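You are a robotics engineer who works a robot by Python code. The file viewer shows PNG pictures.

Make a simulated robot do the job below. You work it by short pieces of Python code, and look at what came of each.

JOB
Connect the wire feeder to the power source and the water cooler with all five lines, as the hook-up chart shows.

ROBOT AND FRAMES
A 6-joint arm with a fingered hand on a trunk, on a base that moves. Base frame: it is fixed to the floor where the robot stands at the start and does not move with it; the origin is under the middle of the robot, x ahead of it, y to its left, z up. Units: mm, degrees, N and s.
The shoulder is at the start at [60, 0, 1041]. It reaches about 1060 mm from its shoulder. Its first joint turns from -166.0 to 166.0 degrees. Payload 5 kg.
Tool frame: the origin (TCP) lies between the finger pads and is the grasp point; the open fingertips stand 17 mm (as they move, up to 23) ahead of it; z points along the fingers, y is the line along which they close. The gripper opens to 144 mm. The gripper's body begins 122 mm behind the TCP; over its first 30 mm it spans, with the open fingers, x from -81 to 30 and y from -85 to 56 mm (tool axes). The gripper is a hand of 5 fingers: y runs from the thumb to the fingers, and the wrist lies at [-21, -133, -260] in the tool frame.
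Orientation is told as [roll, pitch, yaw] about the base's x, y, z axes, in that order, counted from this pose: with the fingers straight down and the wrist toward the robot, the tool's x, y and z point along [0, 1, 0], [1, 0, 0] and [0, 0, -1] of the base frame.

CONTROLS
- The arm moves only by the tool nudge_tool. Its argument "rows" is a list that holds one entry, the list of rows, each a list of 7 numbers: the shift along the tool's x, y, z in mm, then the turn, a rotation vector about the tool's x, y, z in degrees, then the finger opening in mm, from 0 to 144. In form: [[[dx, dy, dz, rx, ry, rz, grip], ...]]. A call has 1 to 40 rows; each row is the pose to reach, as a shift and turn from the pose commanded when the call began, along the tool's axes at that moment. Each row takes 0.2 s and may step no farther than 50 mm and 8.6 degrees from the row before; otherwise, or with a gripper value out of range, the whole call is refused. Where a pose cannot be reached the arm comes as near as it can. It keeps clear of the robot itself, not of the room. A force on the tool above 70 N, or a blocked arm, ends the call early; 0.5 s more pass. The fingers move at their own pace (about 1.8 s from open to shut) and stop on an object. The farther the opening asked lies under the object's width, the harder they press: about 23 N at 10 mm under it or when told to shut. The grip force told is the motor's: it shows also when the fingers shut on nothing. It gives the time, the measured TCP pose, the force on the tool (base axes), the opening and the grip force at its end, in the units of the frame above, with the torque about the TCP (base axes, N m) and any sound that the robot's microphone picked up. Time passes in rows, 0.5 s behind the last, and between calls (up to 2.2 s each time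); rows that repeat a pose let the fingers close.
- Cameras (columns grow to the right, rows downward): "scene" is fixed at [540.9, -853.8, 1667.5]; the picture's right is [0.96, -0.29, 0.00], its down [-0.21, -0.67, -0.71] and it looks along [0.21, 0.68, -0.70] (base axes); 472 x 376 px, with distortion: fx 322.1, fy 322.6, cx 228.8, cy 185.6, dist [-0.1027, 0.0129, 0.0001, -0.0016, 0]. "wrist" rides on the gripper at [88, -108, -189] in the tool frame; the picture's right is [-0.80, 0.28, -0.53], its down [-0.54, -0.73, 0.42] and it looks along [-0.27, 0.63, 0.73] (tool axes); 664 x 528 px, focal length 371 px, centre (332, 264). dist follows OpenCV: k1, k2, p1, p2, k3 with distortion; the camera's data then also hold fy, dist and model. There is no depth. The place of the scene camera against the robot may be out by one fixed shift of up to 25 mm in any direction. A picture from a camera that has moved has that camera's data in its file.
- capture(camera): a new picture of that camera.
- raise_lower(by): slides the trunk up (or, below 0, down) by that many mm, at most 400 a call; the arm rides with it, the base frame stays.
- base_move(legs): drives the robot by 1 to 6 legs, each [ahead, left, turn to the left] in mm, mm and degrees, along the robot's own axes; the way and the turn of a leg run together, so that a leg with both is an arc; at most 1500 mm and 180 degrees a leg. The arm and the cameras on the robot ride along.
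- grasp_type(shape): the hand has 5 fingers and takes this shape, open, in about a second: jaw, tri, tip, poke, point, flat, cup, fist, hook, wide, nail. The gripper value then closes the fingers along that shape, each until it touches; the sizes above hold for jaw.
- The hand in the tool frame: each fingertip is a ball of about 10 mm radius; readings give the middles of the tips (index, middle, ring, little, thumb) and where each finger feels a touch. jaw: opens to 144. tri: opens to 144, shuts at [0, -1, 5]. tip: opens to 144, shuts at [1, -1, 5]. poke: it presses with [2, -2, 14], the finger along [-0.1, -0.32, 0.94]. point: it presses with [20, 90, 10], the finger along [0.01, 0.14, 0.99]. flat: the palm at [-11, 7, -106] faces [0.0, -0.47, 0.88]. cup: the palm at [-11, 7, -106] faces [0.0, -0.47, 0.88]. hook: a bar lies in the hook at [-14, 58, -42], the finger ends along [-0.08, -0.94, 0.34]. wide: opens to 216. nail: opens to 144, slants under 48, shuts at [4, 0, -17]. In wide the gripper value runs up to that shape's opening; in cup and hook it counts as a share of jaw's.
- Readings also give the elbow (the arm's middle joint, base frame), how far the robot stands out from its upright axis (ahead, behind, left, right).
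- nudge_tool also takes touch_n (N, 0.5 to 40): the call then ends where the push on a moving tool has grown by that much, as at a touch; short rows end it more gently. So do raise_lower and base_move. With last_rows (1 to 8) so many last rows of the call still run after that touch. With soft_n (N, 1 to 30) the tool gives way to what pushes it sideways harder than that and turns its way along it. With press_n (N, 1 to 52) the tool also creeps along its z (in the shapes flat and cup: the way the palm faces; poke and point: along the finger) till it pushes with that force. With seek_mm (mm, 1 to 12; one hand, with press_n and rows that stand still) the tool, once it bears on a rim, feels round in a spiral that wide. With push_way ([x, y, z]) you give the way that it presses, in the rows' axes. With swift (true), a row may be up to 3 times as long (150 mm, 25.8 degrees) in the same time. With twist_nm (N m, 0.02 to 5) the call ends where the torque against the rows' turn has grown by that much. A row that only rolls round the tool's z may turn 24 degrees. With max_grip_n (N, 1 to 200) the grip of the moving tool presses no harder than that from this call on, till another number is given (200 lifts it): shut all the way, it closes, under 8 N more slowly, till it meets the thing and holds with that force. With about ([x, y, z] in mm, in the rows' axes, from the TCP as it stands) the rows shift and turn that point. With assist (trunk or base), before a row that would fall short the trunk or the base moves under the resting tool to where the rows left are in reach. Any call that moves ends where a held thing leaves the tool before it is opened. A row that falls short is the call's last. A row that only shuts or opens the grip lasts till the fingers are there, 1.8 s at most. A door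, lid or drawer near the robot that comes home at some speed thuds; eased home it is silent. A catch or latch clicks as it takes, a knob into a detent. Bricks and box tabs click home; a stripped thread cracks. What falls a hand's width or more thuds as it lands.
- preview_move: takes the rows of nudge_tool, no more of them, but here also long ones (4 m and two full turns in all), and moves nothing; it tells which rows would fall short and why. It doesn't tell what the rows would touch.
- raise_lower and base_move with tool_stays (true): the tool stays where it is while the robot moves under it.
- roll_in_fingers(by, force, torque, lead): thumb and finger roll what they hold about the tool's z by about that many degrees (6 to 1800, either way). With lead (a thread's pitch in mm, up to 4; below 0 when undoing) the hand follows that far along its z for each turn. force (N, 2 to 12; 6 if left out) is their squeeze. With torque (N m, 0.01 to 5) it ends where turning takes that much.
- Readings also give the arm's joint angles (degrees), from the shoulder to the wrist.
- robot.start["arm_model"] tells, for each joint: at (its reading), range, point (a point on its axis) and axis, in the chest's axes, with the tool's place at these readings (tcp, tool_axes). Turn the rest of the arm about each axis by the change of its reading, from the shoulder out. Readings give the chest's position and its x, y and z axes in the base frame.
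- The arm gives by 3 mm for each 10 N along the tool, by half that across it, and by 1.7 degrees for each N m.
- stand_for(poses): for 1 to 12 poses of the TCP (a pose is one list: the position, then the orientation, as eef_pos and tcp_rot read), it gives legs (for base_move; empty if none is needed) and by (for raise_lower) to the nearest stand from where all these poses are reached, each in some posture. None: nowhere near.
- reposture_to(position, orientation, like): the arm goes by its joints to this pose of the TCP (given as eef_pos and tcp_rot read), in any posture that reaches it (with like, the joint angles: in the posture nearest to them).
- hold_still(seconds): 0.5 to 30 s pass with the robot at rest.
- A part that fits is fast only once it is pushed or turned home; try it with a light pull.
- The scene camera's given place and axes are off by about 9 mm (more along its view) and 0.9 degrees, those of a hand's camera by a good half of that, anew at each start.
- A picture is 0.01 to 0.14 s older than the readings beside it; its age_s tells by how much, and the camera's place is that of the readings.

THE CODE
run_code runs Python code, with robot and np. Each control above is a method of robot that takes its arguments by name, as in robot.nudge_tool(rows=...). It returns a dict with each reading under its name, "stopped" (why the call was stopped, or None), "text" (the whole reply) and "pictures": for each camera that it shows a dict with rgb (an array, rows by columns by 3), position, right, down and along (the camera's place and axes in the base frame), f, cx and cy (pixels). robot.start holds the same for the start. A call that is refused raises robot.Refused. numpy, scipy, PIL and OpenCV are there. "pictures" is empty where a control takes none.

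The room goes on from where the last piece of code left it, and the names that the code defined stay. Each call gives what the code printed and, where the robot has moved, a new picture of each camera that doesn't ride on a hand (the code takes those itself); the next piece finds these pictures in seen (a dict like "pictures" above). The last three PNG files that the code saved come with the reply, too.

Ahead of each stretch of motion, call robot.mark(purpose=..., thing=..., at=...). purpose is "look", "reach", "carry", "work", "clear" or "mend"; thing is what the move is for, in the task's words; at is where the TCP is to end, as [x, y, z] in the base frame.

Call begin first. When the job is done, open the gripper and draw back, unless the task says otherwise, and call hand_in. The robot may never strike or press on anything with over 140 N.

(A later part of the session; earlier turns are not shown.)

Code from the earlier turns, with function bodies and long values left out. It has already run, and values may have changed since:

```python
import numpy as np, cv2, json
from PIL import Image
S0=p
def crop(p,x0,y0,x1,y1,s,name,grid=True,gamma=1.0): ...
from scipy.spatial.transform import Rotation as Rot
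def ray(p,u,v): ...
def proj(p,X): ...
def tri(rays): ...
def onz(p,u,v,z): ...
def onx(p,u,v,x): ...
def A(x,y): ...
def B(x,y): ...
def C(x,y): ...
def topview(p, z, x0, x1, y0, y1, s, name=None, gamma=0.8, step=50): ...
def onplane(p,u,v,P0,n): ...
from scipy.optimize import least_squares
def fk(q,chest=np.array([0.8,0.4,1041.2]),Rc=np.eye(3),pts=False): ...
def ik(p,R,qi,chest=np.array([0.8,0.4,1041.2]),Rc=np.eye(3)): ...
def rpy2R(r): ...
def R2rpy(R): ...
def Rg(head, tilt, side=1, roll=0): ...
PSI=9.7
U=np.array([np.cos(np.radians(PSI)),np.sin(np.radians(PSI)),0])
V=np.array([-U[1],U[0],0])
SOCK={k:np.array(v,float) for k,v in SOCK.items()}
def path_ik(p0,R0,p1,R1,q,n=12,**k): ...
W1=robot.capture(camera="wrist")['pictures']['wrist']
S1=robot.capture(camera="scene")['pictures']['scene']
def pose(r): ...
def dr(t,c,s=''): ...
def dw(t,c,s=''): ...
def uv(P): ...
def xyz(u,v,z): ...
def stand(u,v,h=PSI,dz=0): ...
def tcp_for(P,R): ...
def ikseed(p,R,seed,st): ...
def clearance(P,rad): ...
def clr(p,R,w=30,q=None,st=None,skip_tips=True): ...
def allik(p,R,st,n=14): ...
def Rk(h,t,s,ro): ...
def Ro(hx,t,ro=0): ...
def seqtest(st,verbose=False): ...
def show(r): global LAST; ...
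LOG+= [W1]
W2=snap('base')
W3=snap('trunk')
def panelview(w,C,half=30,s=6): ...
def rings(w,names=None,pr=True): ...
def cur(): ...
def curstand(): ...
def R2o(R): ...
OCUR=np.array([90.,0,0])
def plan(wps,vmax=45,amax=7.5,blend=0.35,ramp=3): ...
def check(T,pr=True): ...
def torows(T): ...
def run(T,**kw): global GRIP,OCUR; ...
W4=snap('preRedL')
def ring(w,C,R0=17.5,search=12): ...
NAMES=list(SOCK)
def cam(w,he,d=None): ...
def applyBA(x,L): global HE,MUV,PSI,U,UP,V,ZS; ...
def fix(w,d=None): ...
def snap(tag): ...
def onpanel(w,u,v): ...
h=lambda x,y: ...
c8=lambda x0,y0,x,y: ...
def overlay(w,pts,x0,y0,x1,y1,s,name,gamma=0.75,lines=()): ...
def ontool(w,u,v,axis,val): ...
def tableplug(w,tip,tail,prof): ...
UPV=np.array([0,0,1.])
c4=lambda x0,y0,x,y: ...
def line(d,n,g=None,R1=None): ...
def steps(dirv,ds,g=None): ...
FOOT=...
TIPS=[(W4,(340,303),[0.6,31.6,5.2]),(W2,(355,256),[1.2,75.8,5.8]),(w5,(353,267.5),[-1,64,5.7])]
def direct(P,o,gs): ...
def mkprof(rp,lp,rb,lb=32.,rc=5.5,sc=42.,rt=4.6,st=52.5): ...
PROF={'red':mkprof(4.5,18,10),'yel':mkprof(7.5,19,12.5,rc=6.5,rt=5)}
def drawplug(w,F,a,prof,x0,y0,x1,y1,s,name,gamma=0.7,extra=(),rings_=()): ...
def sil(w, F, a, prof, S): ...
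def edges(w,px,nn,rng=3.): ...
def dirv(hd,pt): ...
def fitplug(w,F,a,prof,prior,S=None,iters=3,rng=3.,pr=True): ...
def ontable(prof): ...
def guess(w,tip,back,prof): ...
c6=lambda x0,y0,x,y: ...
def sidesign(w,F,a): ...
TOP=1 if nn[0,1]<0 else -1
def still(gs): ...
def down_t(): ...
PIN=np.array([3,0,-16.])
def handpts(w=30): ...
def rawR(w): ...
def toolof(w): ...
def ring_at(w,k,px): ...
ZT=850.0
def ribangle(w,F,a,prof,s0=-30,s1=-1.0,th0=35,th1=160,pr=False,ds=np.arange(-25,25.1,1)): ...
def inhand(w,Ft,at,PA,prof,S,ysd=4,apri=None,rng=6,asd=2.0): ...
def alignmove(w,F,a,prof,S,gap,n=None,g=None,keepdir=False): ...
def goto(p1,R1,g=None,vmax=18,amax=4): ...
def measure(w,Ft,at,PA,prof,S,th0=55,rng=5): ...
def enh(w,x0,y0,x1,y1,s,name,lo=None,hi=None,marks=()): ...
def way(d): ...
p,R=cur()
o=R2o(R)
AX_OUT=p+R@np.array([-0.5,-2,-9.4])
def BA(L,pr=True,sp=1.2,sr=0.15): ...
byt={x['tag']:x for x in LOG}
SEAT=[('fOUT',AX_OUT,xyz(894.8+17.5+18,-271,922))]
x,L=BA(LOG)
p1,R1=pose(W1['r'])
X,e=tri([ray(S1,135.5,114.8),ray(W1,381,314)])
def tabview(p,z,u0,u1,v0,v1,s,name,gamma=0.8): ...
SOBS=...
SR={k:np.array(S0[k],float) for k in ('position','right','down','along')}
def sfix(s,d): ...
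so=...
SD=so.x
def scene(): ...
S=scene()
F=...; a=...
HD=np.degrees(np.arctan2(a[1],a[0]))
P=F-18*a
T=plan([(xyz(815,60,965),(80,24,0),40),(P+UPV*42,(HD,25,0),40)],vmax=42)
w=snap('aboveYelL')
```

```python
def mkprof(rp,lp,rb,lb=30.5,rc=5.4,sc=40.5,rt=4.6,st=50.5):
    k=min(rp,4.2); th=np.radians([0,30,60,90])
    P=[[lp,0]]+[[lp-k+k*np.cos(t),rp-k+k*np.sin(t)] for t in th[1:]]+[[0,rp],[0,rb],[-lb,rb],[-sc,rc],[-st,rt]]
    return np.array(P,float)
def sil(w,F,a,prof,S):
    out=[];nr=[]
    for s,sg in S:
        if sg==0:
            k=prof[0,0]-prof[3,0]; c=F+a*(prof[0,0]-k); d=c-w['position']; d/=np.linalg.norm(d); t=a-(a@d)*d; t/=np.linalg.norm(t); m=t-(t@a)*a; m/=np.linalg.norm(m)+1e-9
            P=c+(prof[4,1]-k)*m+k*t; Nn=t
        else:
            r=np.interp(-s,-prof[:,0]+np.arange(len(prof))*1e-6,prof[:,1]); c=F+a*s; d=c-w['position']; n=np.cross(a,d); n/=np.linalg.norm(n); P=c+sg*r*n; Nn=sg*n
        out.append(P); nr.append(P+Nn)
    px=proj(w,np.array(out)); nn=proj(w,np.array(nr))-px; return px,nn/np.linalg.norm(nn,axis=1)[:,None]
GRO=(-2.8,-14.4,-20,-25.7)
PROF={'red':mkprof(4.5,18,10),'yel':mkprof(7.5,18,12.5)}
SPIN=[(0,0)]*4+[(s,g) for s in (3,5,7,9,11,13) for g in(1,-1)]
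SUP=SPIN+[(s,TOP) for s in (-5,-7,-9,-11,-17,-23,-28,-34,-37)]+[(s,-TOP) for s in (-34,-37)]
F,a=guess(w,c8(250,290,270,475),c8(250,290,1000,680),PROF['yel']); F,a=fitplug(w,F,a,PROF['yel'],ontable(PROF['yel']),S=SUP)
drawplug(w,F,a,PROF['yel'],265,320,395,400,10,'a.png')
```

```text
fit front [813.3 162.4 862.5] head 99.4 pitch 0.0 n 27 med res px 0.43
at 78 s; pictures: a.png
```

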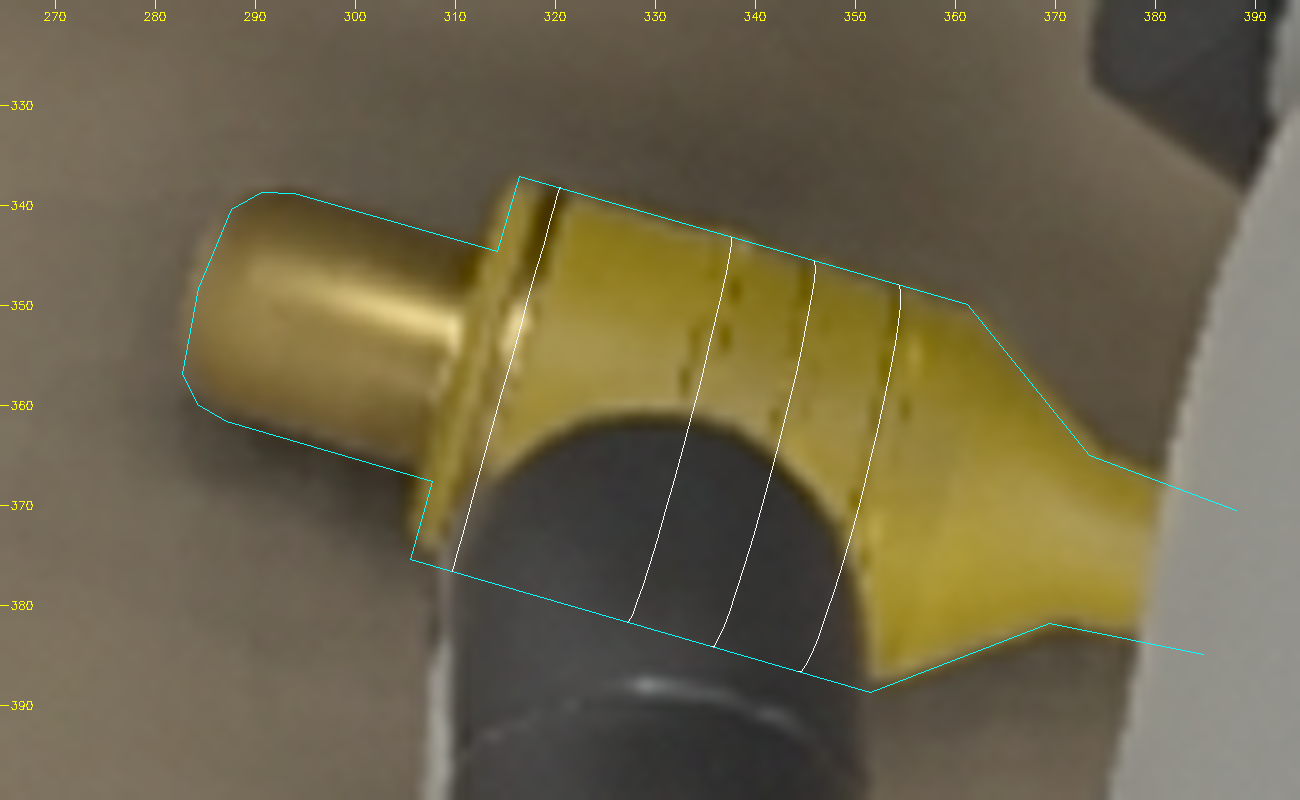

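```python
def descend(F,a,tilt,g,s=20,roll=0.5,ztop=866):
    HD=np.degrees(np.arctan2(a[1],a[0])); HD+=360*round((OCUR[0]-HD)/360)
    pt,Rt=toolof(w); pc,Rc=cur(); off=(pc+Rc@PIN)-(pt+Rt@PIN)   # reading frame minus picture frame
    P=F-s*a+off; P[2]=ztop; o=np.array([HD,tilt,roll]); P0=pc+Rc@PIN; o0=R2o(Rc); T=[]
    for sl,sv in ((.35,.15),(.75,.4),(.95,.68),(1,.88),(1,1)):
        oo=o0+(o-o0)*sl; RR=Ro(*oo); Q=P0+(P-P0)*np.array([sl,sl,sv]); T.append((Q-RR@PIN,RR,g,oo))
    check(T); run(T)
    r=run(steps(-UPV,np.arange(1,10)*1.4),touch_n=3); return r
r=descend(F,a,25,40); w=snap('downYelL')
p,R=toolof(w); F,a=fitplug(w,F,a,PROF['yel'],ontable(PROF['yel']),S=SUP+[(s,-TOP) for s in (-5,-7,-28)],rng=4); print('tool F',R.T@(F-p),'axis',R.T@(F-20*a-p),np.round(R.T@a,3).tolist())
drawplug(w,F,a,PROF['yel'],265,280,405,380,9,'a.png')
```

```text
rows 5 maxstep 4 err 0.0 q5min 27 clear (12.0, 'table', 9) qend [-35.   7. 107.   1.  27.  21.]
{'stopped': None, 'eef_pos': [774.0, 287.0, 850.3], 'tcp_rot': [25.2, 0.2, 9.1], 'ft_force': [-0.3, -0.5, -0.4], 'moment': [0.02, 0.02, 0.01], 'grip_width': 40.8, 'grasp_force': 0.1, 'joint angles': [-34.7, 6.4, 0.0, 107.5, 1.0, 26.3, 21.5]}
   extra {"joints allow a turn about the tool's z of": [120.0, 0.0]}
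   pinch uv [812.2 143.6 866.1] o [99.1 25.2  0.2] aim [811.5 142.2 866. ] [99.4 25.   0.5]
{'stopped': "stopped in row 6: the force on the tool changed by as much as was asked; the commanded pose now lies on the row's line, as far along as the tool got", 'eef_pos': [774.0, 284.0, 845.2], 'tcp_rot': [25.2, 0.1, 9.0], 'ft_force': [-1.0, 0.2, 1.2], 'moment': [0.03, -0.02, 0.0], 'grip_width': 40.8, 'grasp_force': 0.0, 'joint angles': [-34.8, 6.7, 0.0, 107.9, 1.0, 25.5, 21.9]}
   extra {'touch': [[-4.9, 23.9, -6.7], None, None, None, None], "joints allow a turn about the tool's z of": [130.0, 0.0], 'stopped in row 6': "the force on the tool changed by as much as was asked; the commanded pose now lies on the row's line, as far along as the tool got"}
   pinch uv [811.6 140.6 861. ] o [99.  25.2  0.1] aim [812.2 143.6 853.5] [99.1 25.2  0.2]
fit front [812.7 162.2 862.5] head 99.9 pitch 0.0 n 29 med res px 0.78
tool F [21.3 -0.9 -8.8] axis [  3.2  -0.7 -17.3] [0.905, -0.014, 0.426]
at 81 s; pictures: scene, a.png
```

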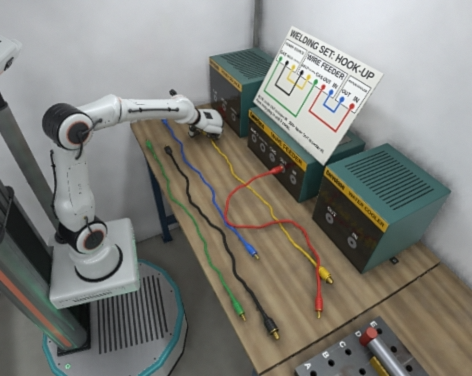

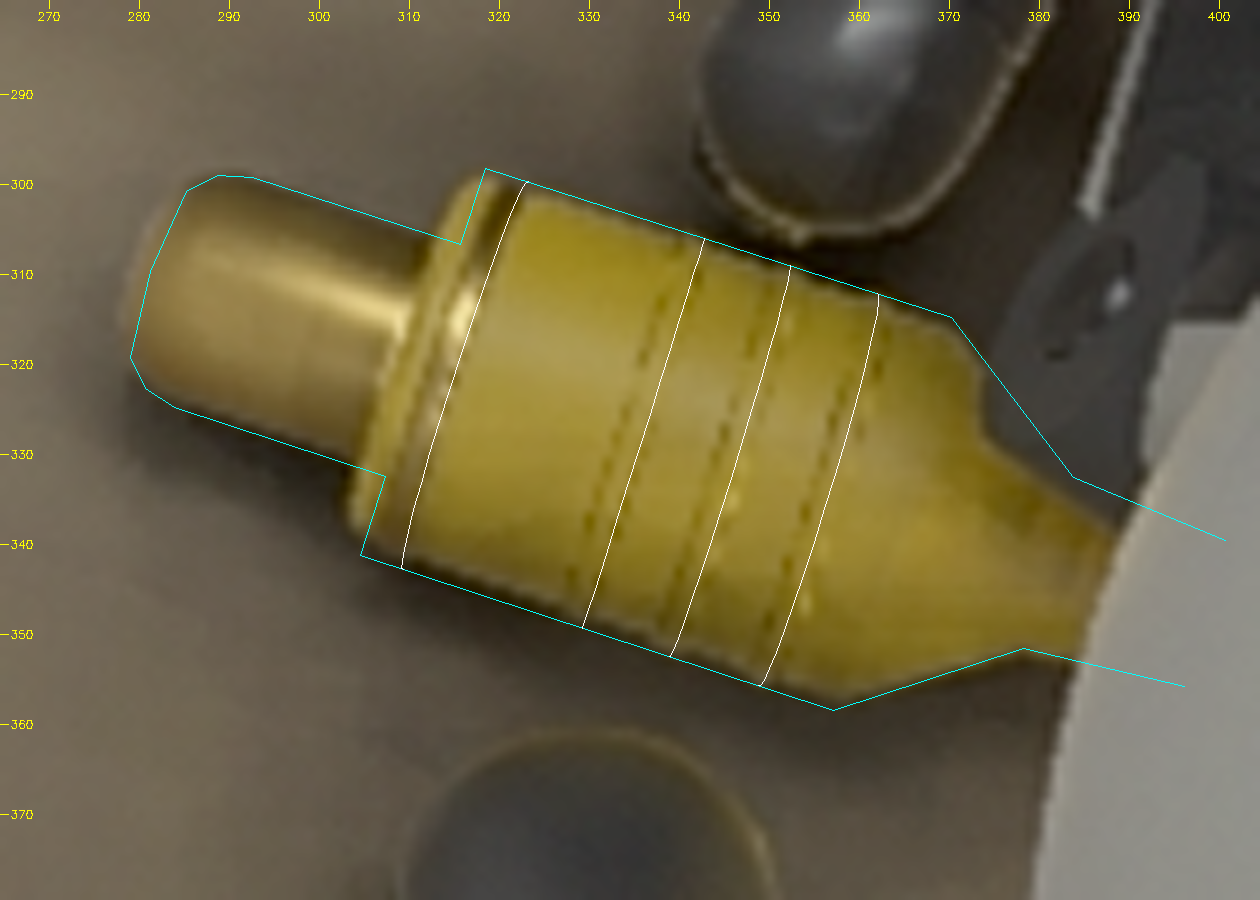

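```python
PROF['yel']=mkprof(7.3,18.3,12.0,rc=5.2)
SG=SPIN+[(s,TOP) for s in (-5,-7,-9,-11,-17,-23,-28)]+[(s,-TOP) for s in (-1,-5,-34,-37)]
T=steps(UPV,[1.3],g=34)+steps(UPV,[1.3,1.3],g=0)
r=run(T,max_grip_n=10); print(r['fingertips']); w=snap('gripYelL')
p,R=toolof(w); F,a=fitplug(w,F,a,PROF['yel'],ontable(PROF['yel']),S=SG,rng=4); Ft,at=R.T@(F-p),R.T@a; PA=Ft+at*((PIN-Ft)@at); print('tool F',Ft,'PA',PA,np.round(at,3).tolist())
drawplug(w,F,a,PROF['yel'],265,280,405,380,9,'a.png')
robot.mark(purpose="carry",thing="yellow line, left plug to power source CONTROL",at=(SOCK['psCTRL']-18*U).tolist())
r=run(steps(UPV,[3,9,17]),max_grip_n=200); print(r['fingertips']); w=snap('liftYelL'); p,R=toolof(w); drawplug(w,p+R@Ft,R@at,PROF['yel'],265,280,405,380,9,'b.png')
```

```text
{'stopped': None, 'eef_pos': [773.9, 285.6, 848.9], 'tcp_rot': [25.2, 0.2, 9.0], 'ft_force': [0.2, -0.2, 0.8], 'moment': [0.01, 0.04, 0.0], 'grip_width': 17.9, 'grasp_force': 9.9, 'joint angles': [-34.7, 6.5, 0.0, 107.9, 1.0, 25.7, 21.7]}
   extra {'mean force': [0.06, -0.12, -0.06], 'touch': [[3.9, 10.8, -15.9], None, None, None, [2.9, -13.1, -18.2]], "joints allow a turn about the tool's z of": [130.0, 0.0]}
   pinch uv [811.8 142.2 864.7] o [99.  25.2  0.2] aim [811.6 140.6 862.3] [99.  25.2  0.1]
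[[3.6, 18.2, -15.9], [-11.8, -5.8, -76.9], [-34.6, -9.5, -87.4], [-51.1, -10.5, -96.2], [2.7, -22.8, -18.6]]
fit front [809.6 160.8 862. ] head 100.1 pitch -0.0 n 27 med res px 0.04
tool F [20.6 -1.9 -6.8] PA [  2.6  -1.5 -15.3] [0.905, -0.019, 0.426]
{'stopped': None, 'eef_pos': [774.3, 286.4, 866.1], 'tcp_rot': [25.2, 0.1, 8.9], 'ft_force': [0.5, 0.4, -0.2], 'moment': [0.0, 0.04, 0.05], 'grip_width': 16.6, 'grasp_force': 23.5, 'joint angles': [-34.8, 5.6, 0.0, 106.2, -0.5, 28.5, 21.9]}
   extra {'touch': [[3.9, 11.1, -15.6], None, None, None, [3.0, -13.3, -17.3]], "joints allow a turn about the tool's z of": [120.0, 0.0]}
   pinch uv [812.3 142.9 881.9] o [98.9 25.2  0.1] aim [811.8 142.2 881.7] [99.  25.2  0.2]
[[4.5, 17.6, -16.5], [-12.4, -3.7, -82.8], [-36.4, -5.6, -92.6], [-52.3, -7.7, -99.9], [3.4, -21.2, -18.7]]
at 84 s; pictures: scene, a.png, b.png
```

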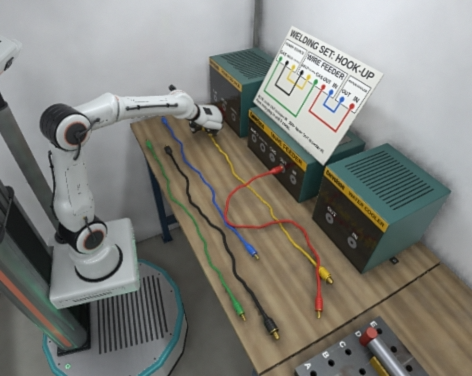

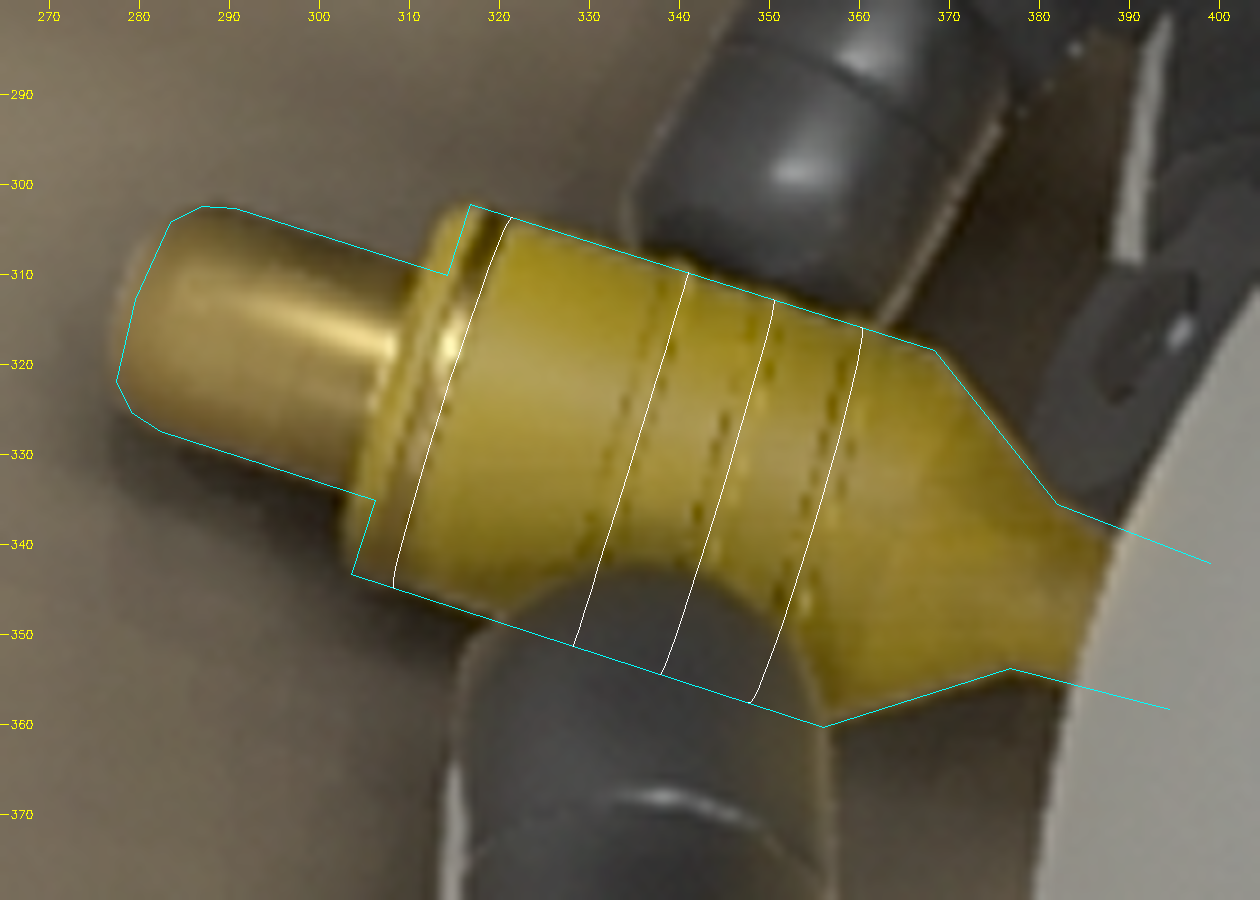

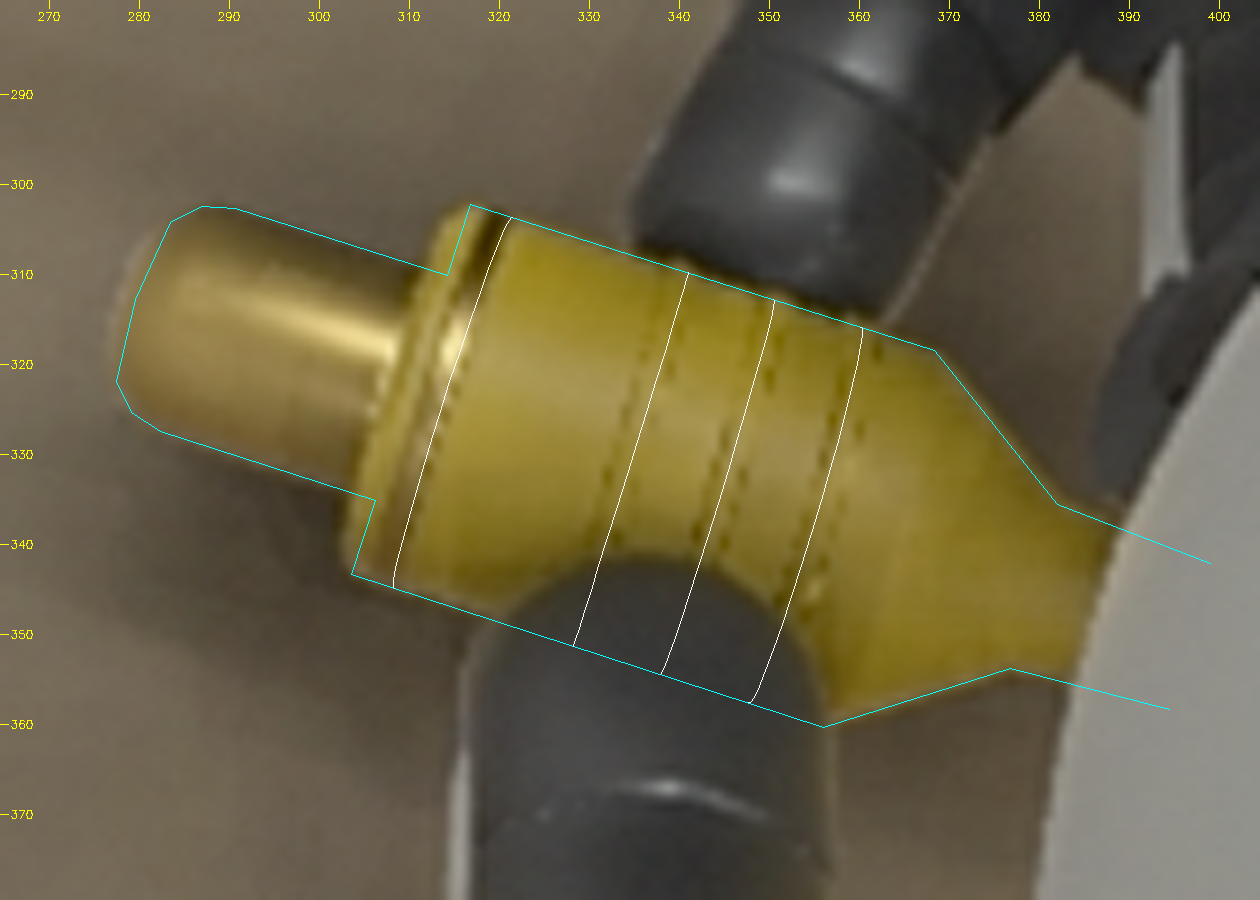

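```python
def prepos(k,gap=40,fwd=20): return SOCK[k]-U*(gap+18+fwd)
T=plan([(xyz(815,135,925),(65,25,4),0),(prepos('psCTRL'),(PSI,24,14),0)],vmax=38,amax=7); check(T)
r=run(T); print(r['fingertips'])
w=snap('prePsCTRL'); w['rings']={}
def seerings(w,ks):
    w['rings']={}
    for k in ks:
        if (SOCK[k]-w['position'])@w['along']<40: continue
        px=proj(w,SOCK[k])
        if 5<px[0]<659 and 5<px[1]<523:
            x=ring(w,SOCK[k],search=9)
            if x and x['n']>=40 and abs(x['R']-17.2)<0.9: w['rings'][k]=x; print(' ',k,x['px'],uv(x['C']),'R %.2f rms %.2f n %d'%(x['R'],x['rms'],x['n']))
seerings(w,SOCK)
p,R=toolof(w); drawplug(w,p+R@Ft,R@at,PROF['yel'],170,240,400,400,6,'b.png',rings_=[SOCK['psCTRL']]); crop(w,0,0,664,528,2,'a.png',gamma=0.7)
```

```text
rows 15 maxstep 15 err 0.0 q5min 29 clear (31.0, 'table', 9) qend [-46.  24.  72. -63. 100. 109.]
{'stopped': None, 'eef_pos': [826.8, 243.9, 904.5], 'tcp_rot': [23.9, 14.1, -79.8], 'ft_force': [-0.5, -0.5, -0.9], 'moment': [-0.01, -0.01, 0.05], 'grip_width': 16.6, 'grasp_force': 23.5, 'joint angles': [-46.0, 24.1, 0.0, 72.4, -62.1, 99.7, 109.5]}
   extra {'touch': [[3.0, 10.3, -16.5], None, None, None, [2.6, -13.6, -18.6]], "joints allow a turn about the tool's z of": [100.0, -340.0]}
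   pinch uv [852.9  92.1 919.9] o [10.2 23.9 14.1] aim [852.3  94.2 922.3] [10. 24. 14.]
[[4.5, 17.6, -16.5], [-12.4, -3.7, -82.8], [-36.4, -5.6, -92.6], [-52.3, -7.7, -99.9], [1.9, -21.1, -17.5]]
  psWELD [127.1 455.5] [930.3 182.4 923.9] R 16.89 rms 0.18 n 72
  psCTRL [215.6 285.6] [930.3  92.7 921.3] R 17.20 rms 0.20 n 71
  fWELD [317.8  89.4] [930.3 -83.3 916.2] R 17.67 rms 0.24 n 66
  fCTRL [344.4  38.3] [ 930.3 -153.   914.2] R 17.75 rms 0.36 n 56
at 88 s; pictures: scene, b.png, a.png
```

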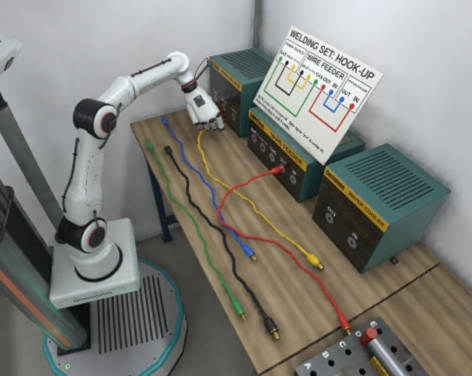

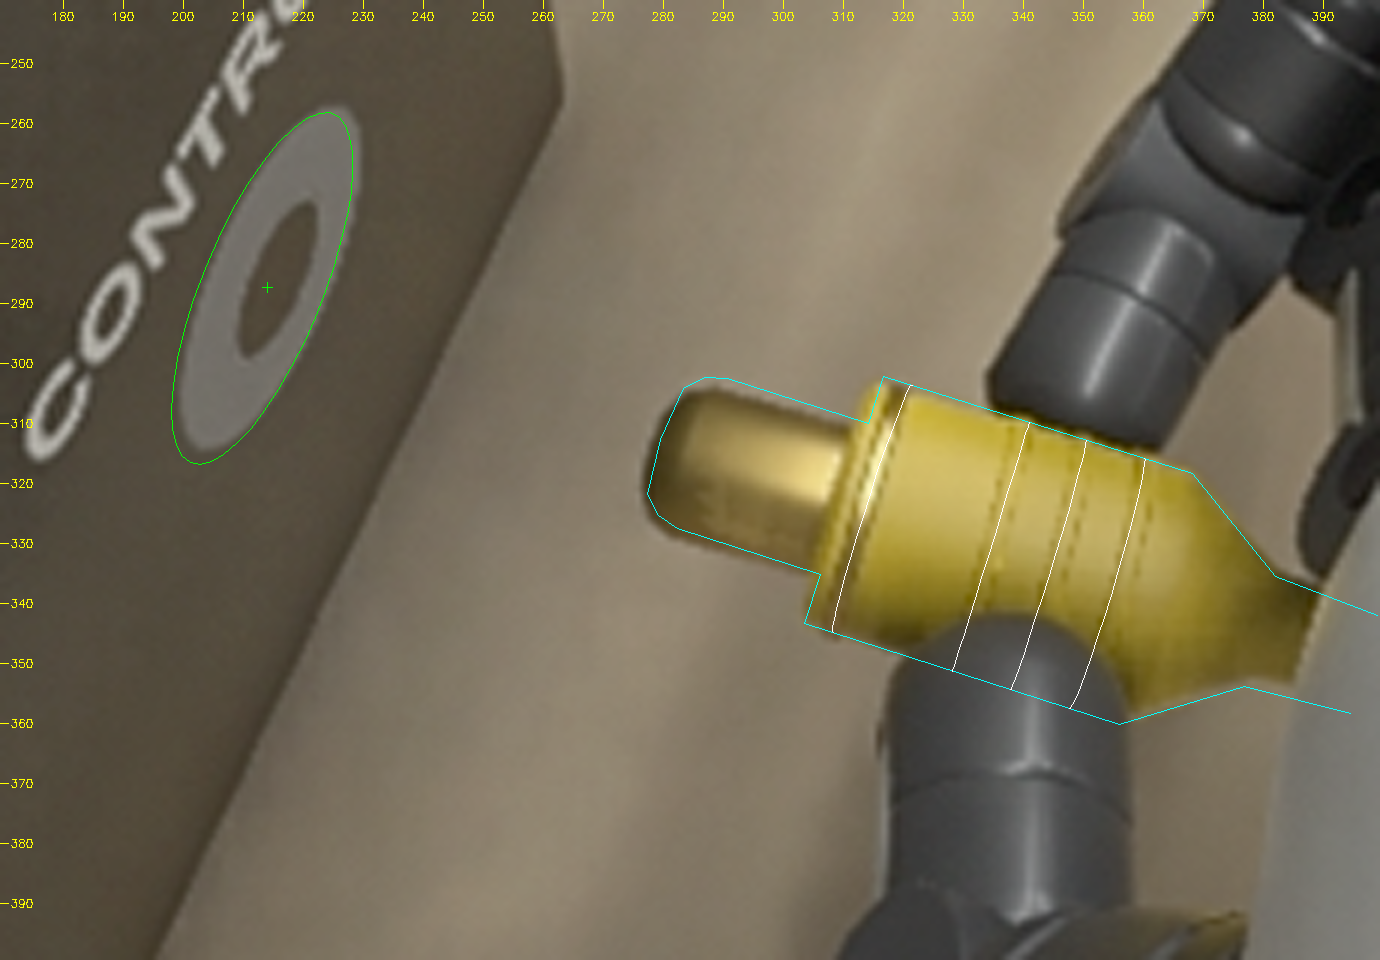

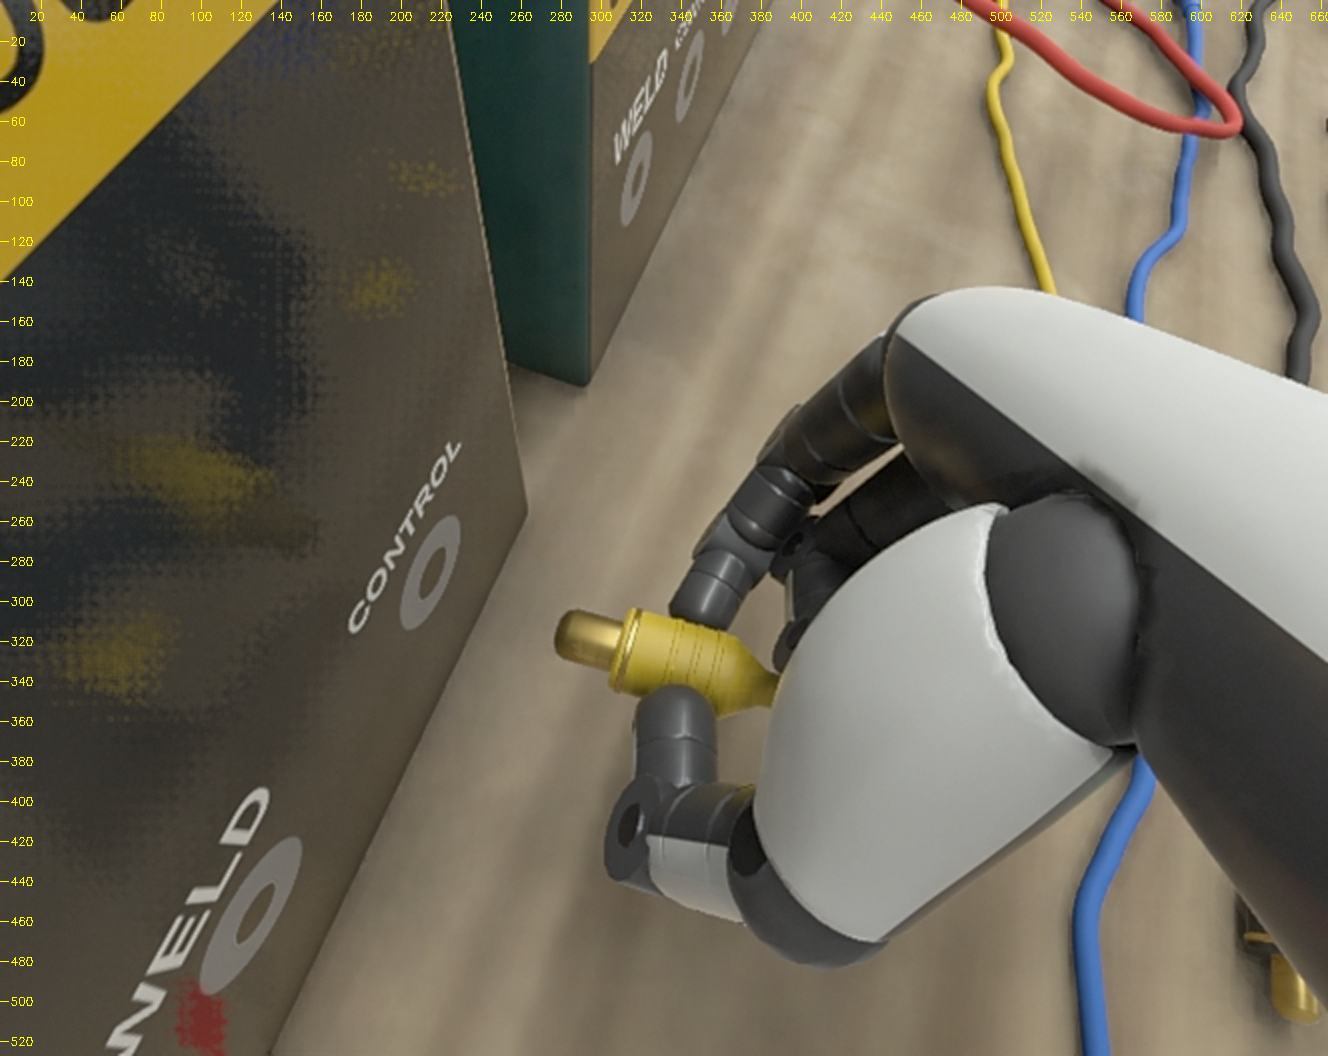

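```python
x,L=BA(LOG,sr=0.25); applyBA(x,L)
SG=SPIN+[(s,TOP) for s in (-5,-7,-9,-11,-17,-23,-28)]+[(s,-TOP) for s in (-1,-5,-34,-37)]
def regrab(w0,F0,a0,prof):
    p,R=toolof(w0); F_,a_=fitplug(w0,p+R@F0,R@a0,prof,ontable(prof),S=SG,pr=False); Ft,at=R.T@(F_-p),R.T@a_; return Ft,at,Ft+at*((PIN-Ft)@at)
byt={x['tag']:x for x in LOG}; Ft,at,PA=regrab(byt['gripYelL'],Ft,at,PROF['yel']); print(PA)
F,a,Ft,at=measure(w,Ft,at,PA,PROF['yel'],SG,th0=45)
drawplug(w,F,a,PROF['yel'],190,250,400,380,6,'b.png',rings_=[SOCK['psCTRL']])
p1,R1=alignmove(w,F,a,PROF['yel'],SOCK['psCTRL'],4); T=goto(p1,R1); check(T); pf=p1+U*22; print('final clearance',clr(pf,R1,20), clearance((pf+R1@np.array([88,-108,-185]))[None],np.array([25.]))['PS'])
```

```text
he [-1.88, 3.88, 8.37, 0.13, 0.11, 0.07] sd [0.83, 0.82, 1.02, 0.12, 0.12, 0.13]
u,psi,z,R [930.06, 10.06, 922.33, 17.15] [0.88, 0.13, 0.64, 0.04] foot 3.1
v [ 274.7  184.7   94.8  -75.3 -140.5 -205.5 -270.6 -335.8 -525.6 -625.6] cost 63 829 tips [ 1.6 -2.7  1.5 -3.5  2.4 -1.3]
   preOUT [0.87, -0.23, -0.15, 0.24, -0.14, -0.04]
   seatedOUT [0.72, -0.12, -0.07, 0.13, -0.18, -0.07]
   aboveYelL [0.1, -0.18, -0.83, -0.1, 0.05, -0.09]
   prePsCTRL [-0.19, 0.96, 0.7, 0.0, 0.06, 0.5]
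[  2.6  -2.1 -15.3]
fit front [873.1  95.6 918.3] head 13.7 pitch -1.6 n 27 med res px 0.14
fit front [873.   95.9 919.4] head 14.6 pitch 2.2 n 27 med res px 0.27
rib 4.0 0.41 tool F [20.3 -3.1 -6.8] a [0.92, -0.077, 0.383]
tip now rel socket (u,v,z) [-38.8   2.6  -2.3] turn 5.1
rows 3 maxstep 7 err 0.0 q5min 102 clear (16.0, 'PS', 20) qend [-44.  34.  57. -66. 110. 103.]
final clearance (10.0, 'PS', 1) (np.float64(9.645500005217173), np.int64(0))
at 88 s; pictures: b.png
```

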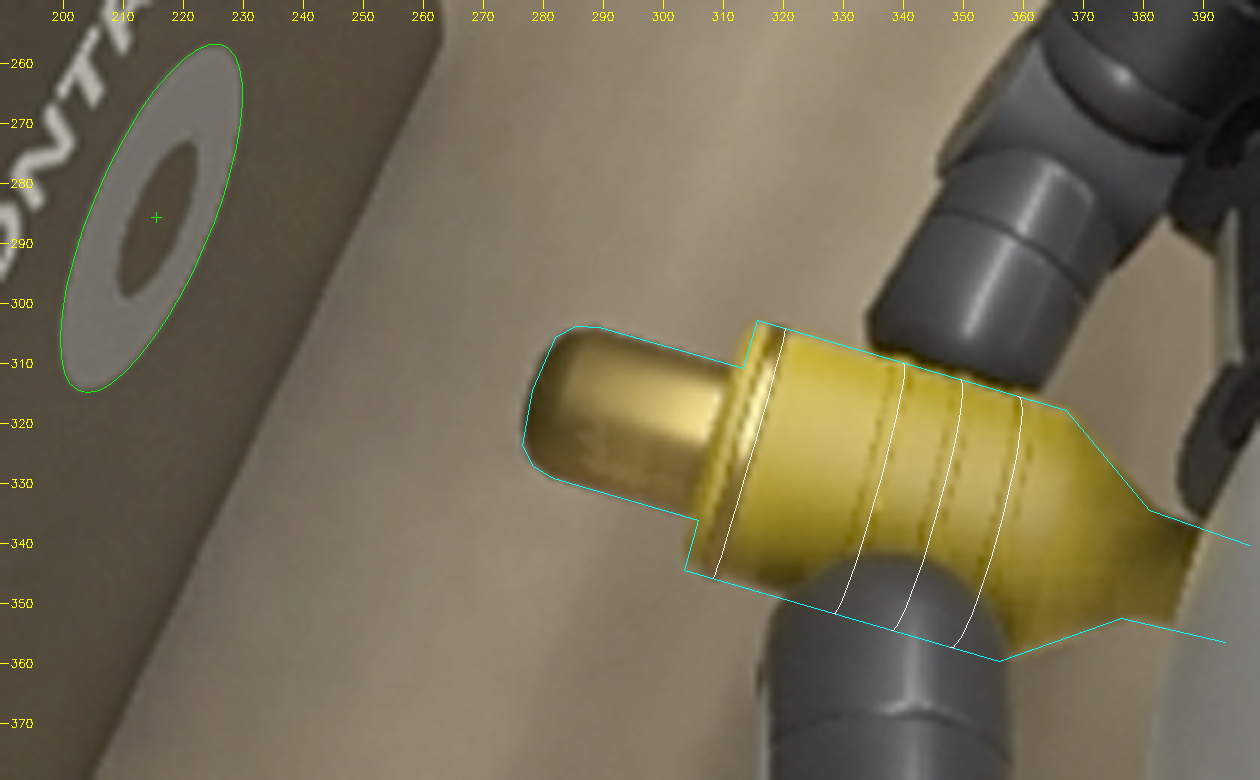

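```python
def ribbias(w0,prof,Ft0,at0,th0=45):
    p,R=toolof(w0); return ribangle(w0,p+R@Ft0,R@at0,prof,th0=th0)[:2]
Ft0,at0,PA=regrab(byt['gripYelL'],Ft,at,PROF['yel']); print('bias',ribbias(byt['gripYelL'],PROF['yel'],Ft0,at0),ribbias(byt['liftYelL'],PROF['yel'],Ft0,at0))
def measure(w,Ft,at,PA,prof,S,th0=50,rng=5,bias=0,gain=0.7,aref=None):
    p,R=toolof(w); aref=at if aref is None else aref
    F,a=inhand(w,Ft,at,PA,prof,S,apri=R@aref,rng=rng,asd=0.3); de,sc,_=ribangle(w,F,a,prof,th0=th0)
    _,_,a2=ribangle(w,F,a,prof,th0=th0,ds=np.array([(de-bias)*gain]))
    F,a=inhand(w,R.T@(F-p),R.T@a,PA,prof,S,apri=a2,rng=3,asd=0.3); print('rib',de,sc,'tool F',R.T@(F-p),'a',np.round(R.T@a,3).tolist()); return F,a,R.T@(F-p),R.T@a
b=np.mean([ribbias(byt[t],PROF['yel'],Ft0,at0)[0] for t in ('gripYelL','liftYelL')])
F,a,Ft,at=measure(w,Ft0,at0,PA,PROF['yel'],SG,th0=45,bias=b)
def alignmove(w,F,a,prof,S,gap,roll=0):
    p,R=toolof(w); ax=np.cross(a,U); Ra=Rot.from_rotvec(U*np.radians(roll)).as_matrix()@Rot.from_rotvec(ax/np.linalg.norm(ax)*np.arcsin(np.linalg.norm(ax))).as_matrix()
    tip=F+a*prof[0,0]; Rd=Ra@R; pd=S-gap*U-Ra@(tip-p)
    pc,Rc=cur(); p1=pc+Rc@(R.T@(pd-p)); R1=Rc@(R.T@Rd)
    print('tip now rel socket (u,v,z)',uv(tip-S),'turn',round(np.degrees(np.arcsin(np.linalg.norm(ax))),1))
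    return p1,R1
p1,R1=alignmove(w,F,a,PROF['yel'],SOCK['psCTRL'],7,roll=7); T=goto(p1,R1,amax=3); check(T); pf=p1+U*25; print('final clearance',clr(pf,R1,20), clearance((pf+R1@np.array([88,-108,-185]))[None],np.array([25.]))['PS'])
r=run(T); w=snap('atPsCTRL'); seerings(w,['psCTRL','psWELD'])
F,a,Ft,at=measure(w,Ft,at,PA,PROF['yel'],SG,th0=45,bias=b,aref=at0); print(uv(F+a*18.3-SOCK['psCTRL']))
drawplug(w,F,a,PROF['yel'],230,260,400,380,8,'b.png',rings_=[SOCK['psCTRL']])
```

```text
bias (8.0, np.float64(0.36)) (9.0, np.float64(0.36))
fit front [873.1  95.6 918.3] head 13.7 pitch -1.6 n 27 med res px 0.14
fit front [873.2  95.4 917.5] head 12.8 pitch -4.7 n 27 med res px 0.11
rib 4.0 0.41 tool F [19.7 -2.1 -5.2] a [0.876, -0.018, 0.483]
tip now rel socket (u,v,z) [-38.7   1.5  -6.3] turn 5.4
rows 5 maxstep 3 err 0.0 q5min 91 clear (38.0, 'PS', 1) qend [-43.  24.  72. -56.  91. 117.]
final clearance (13.0, 'PS', 1) (np.float64(23.040704451303625), np.int64(0))
{'stopped': None, 'eef_pos': [859.3, 251.2, 908.3], 'tcp_rot': [28.4, 21.2, -81.6], 'ft_force': [0.5, -0.3, -1.4], 'moment': [0.09, 0.01, 0.06], 'grip_width': 16.4, 'grasp_force': 23.2, 'joint angles': [-43.2, 24.4, 0.0, 71.8, -55.8, 91.4, 116.6]}
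   extra {'touch': [[2.9, 10.9, -15.7], None, None, None, [3.1, -13.2, -17.1]], "joints allow a turn about the tool's z of": [100.0, -90.0]}
   pinch uv [884.8  91.8 922.8] o [ 8.4 28.4 21.2] aim [884.3  91.9 922.9] [ 8.6 28.6 21.1]
  psCTRL [268.4 313.2] [930.1  94.8 917.4] R 17.51 rms 0.18 n 60
  psWELD [210.4 484.9] [930.1 186.6 917.1] R 17.54 rms 0.10 n 59
fit front [902.9  94.2 917.4] head 11.0 pitch 2.9 n 27 med res px 0.16
fit front [903.1  94.1 916.1] head 10.5 pitch -1.7 n 27 med res px 0.21
rib 2.0 0.51 tool F [15.9  0.9 -1. ] a [0.861, -0.024, 0.509]
[-8.7 -0.5 -6.8]
at 90 s; pictures: scene, b.png
```

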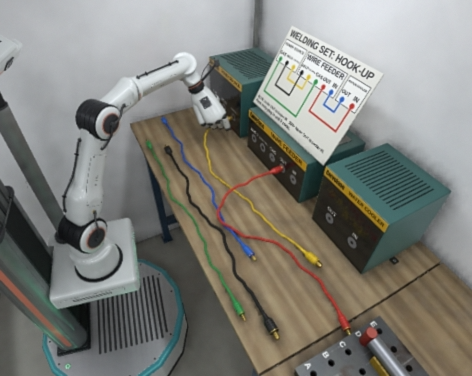

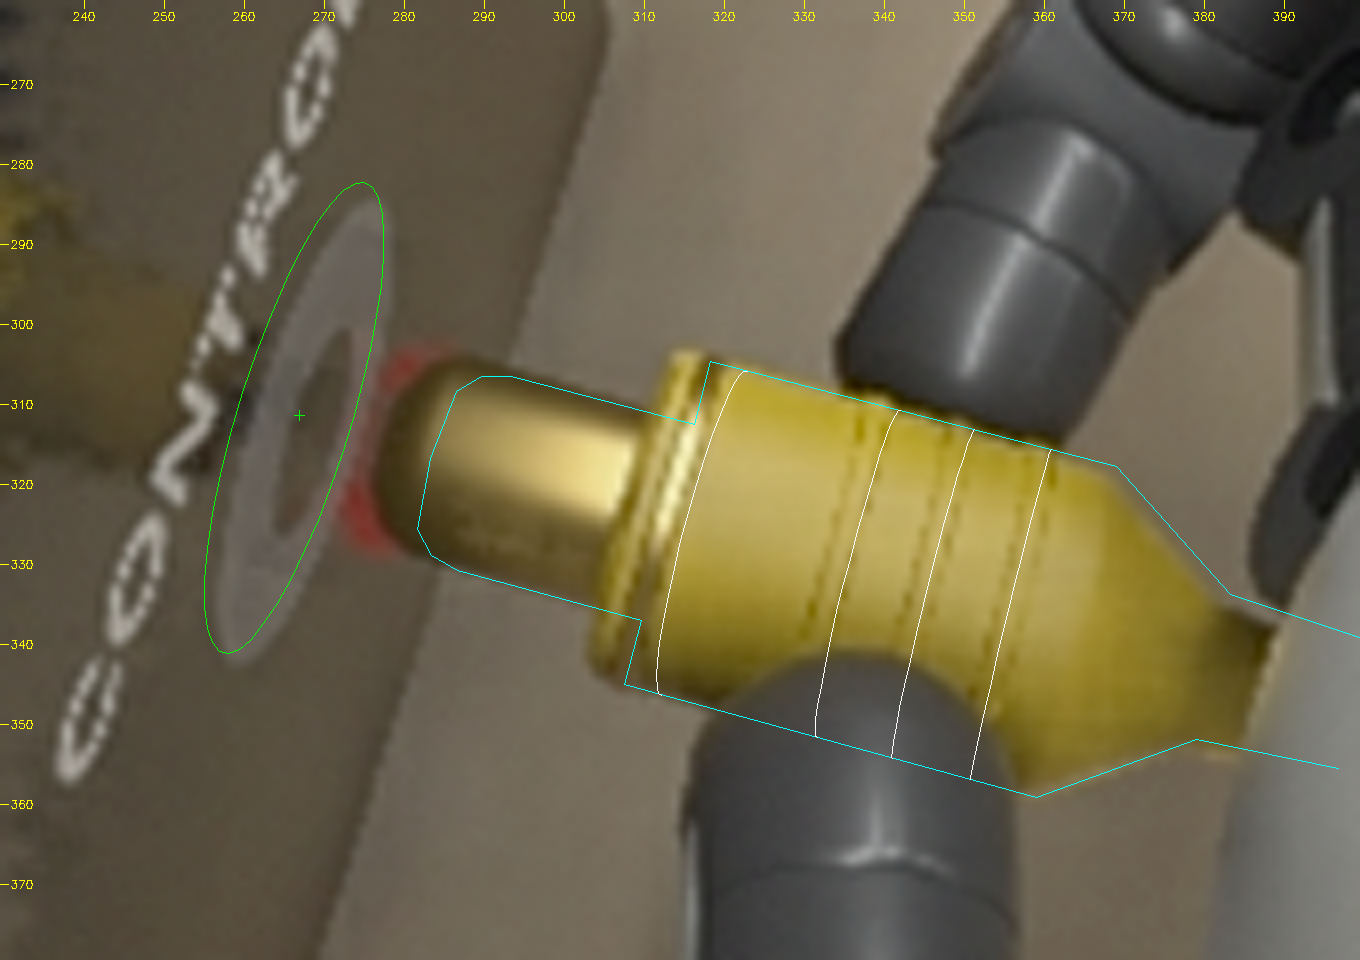

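```python
def inhand2(w,G,prof,S,rib=None,rng=3.5,x0=None,pr=True,sp=3.,sy=3.):
    """G=(Ft0,at0,PA): pose at the grasp, tool frame. x=(axial,lateral,out,yaw,pitch-up)"""
    Ft0,at0,PA=G; p,R=toolof(w); yv=np.array([0,1.,0]); yv=yv-(yv@at0)*at0; yv/=np.linalg.norm(yv); dn=np.cross(at0,yv); dn*=np.sign(dn[2]); L=(Ft0-PA)@at0
    def mk(x):
        a=at0+np.tan(np.radians(x[3]))*yv-np.tan(np.radians(x[4]))*dn; a/=np.linalg.norm(a); Fq=PA+x[1]*yv+x[2]*dn+(L+x[0])*a; return p+R@Fq,R@a
    x=np.zeros(5) if x0 is None else x0.copy(); d=p+R@PA-w['position']; d/=np.linalg.norm(d)
    for it in range(4):
        px,nn=sil(w,*mk(x),prof,S); E,Gd=edges(w,px,nn,rng if it<2 else 1.5); ok=Gd>4
        def f(x):
            F,a=mk(x); e=((sil(w,F,a,prof,S)[0]-E)*nn).sum(1)[ok]/0.5; e=np.sign(e)*np.sqrt(2*np.log1p(e*e/2))*0.6
            pri=[x[0]/1.5,x[1]/0.5,(x[2]-0.4)/1.3,x[3]/sy,(x[4]-0.7)/sp]
            if rib is not None: pri.append(np.degrees((a-rib)@d)/2.5)
            return np.r_[e,pri]
        s=least_squares(f,x); x=s.x
    F,a=mk(x)
    if pr: print('in hand: axial,lat,out,yaw,pitch',x,'| head %.1f pitch %.1f'%(np.degrees(np.arctan2(a[1],a[0])),np.degrees(np.arcsin(a[2]))),'res %.2f'%np.median(np.abs(s.fun[:ok.sum()])))
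    return F,a,x
G=(Ft0,at0,PA)
for t in ('liftYelL','prePsCTRL'): inhand2(byt[t],G,PROF['yel'],SG)
F,a,xh=inhand2(w,G,PROF['yel'],SG[4:])
def localfix(w,sp=1.2,sr=0.25):
    def f(d):
        pos,Rn=cam(w,HE,d); res=[d[:3]/sp,d[3:]/sr]
        for k,g in w['rings'].items():
            e=g['edge'][::3]; D=np.c_[(e[:,0]-331.5)/w['f'],(e[:,1]-263.5)/w['f'],np.ones(len(e))]@Rn.T; t=(UP-pos@U)/(D@U); P=pos+D*t[:,None]
            res.append((np.hypot(P@V-SOCK[k]@V,P[:,2]-ZS)-17.15)/(0.35*t/w['f']*1.5))
        return np.concatenate(res)
    s=least_squares(f,np.zeros(6),loss='soft_l1',f_scale=2); fix(w,s.x); print('picture pose fix',np.round(s.x,2).tolist(),'cost',round(s.cost,1))
localfix(w); F,a,xh=inhand2(w,G,PROF['yel'],SG[4:]); print(uv(F+a*18.3-SOCK['psCTRL']))
drawplug(w,F,a,PROF['yel'],230,260,400,380,8,'b.png',rings_=[SOCK['psCTRL']])
```

```text
in hand: axial,lat,out,yaw,pitch [-0.   0.1  0.3  0.1 -0.2] | head 100.1 pitch -0.2 res 0.15
in hand: axial,lat,out,yaw,pitch [ 0.2  0.2  0.4 -1.2 -1.3] | head 13.6 pitch -2.0 res 0.14
in hand: axial,lat,out,yaw,pitch [ 0.1  0.2  0.7 -1.1 -1.4] | head 10.0 pitch 2.4 res 0.35
picture pose fix [1.04, -0.29, 0.69, -0.02, -0.02, -0.05] cost 10.4
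in hand: axial,lat,out,yaw,pitch [ 0.1  0.2  0.7 -1.1 -1.4] | head 9.9 pitch 2.4 res 0.35
[-6.6 -0.3  2.2]
at 90 s; pictures: b.png
```

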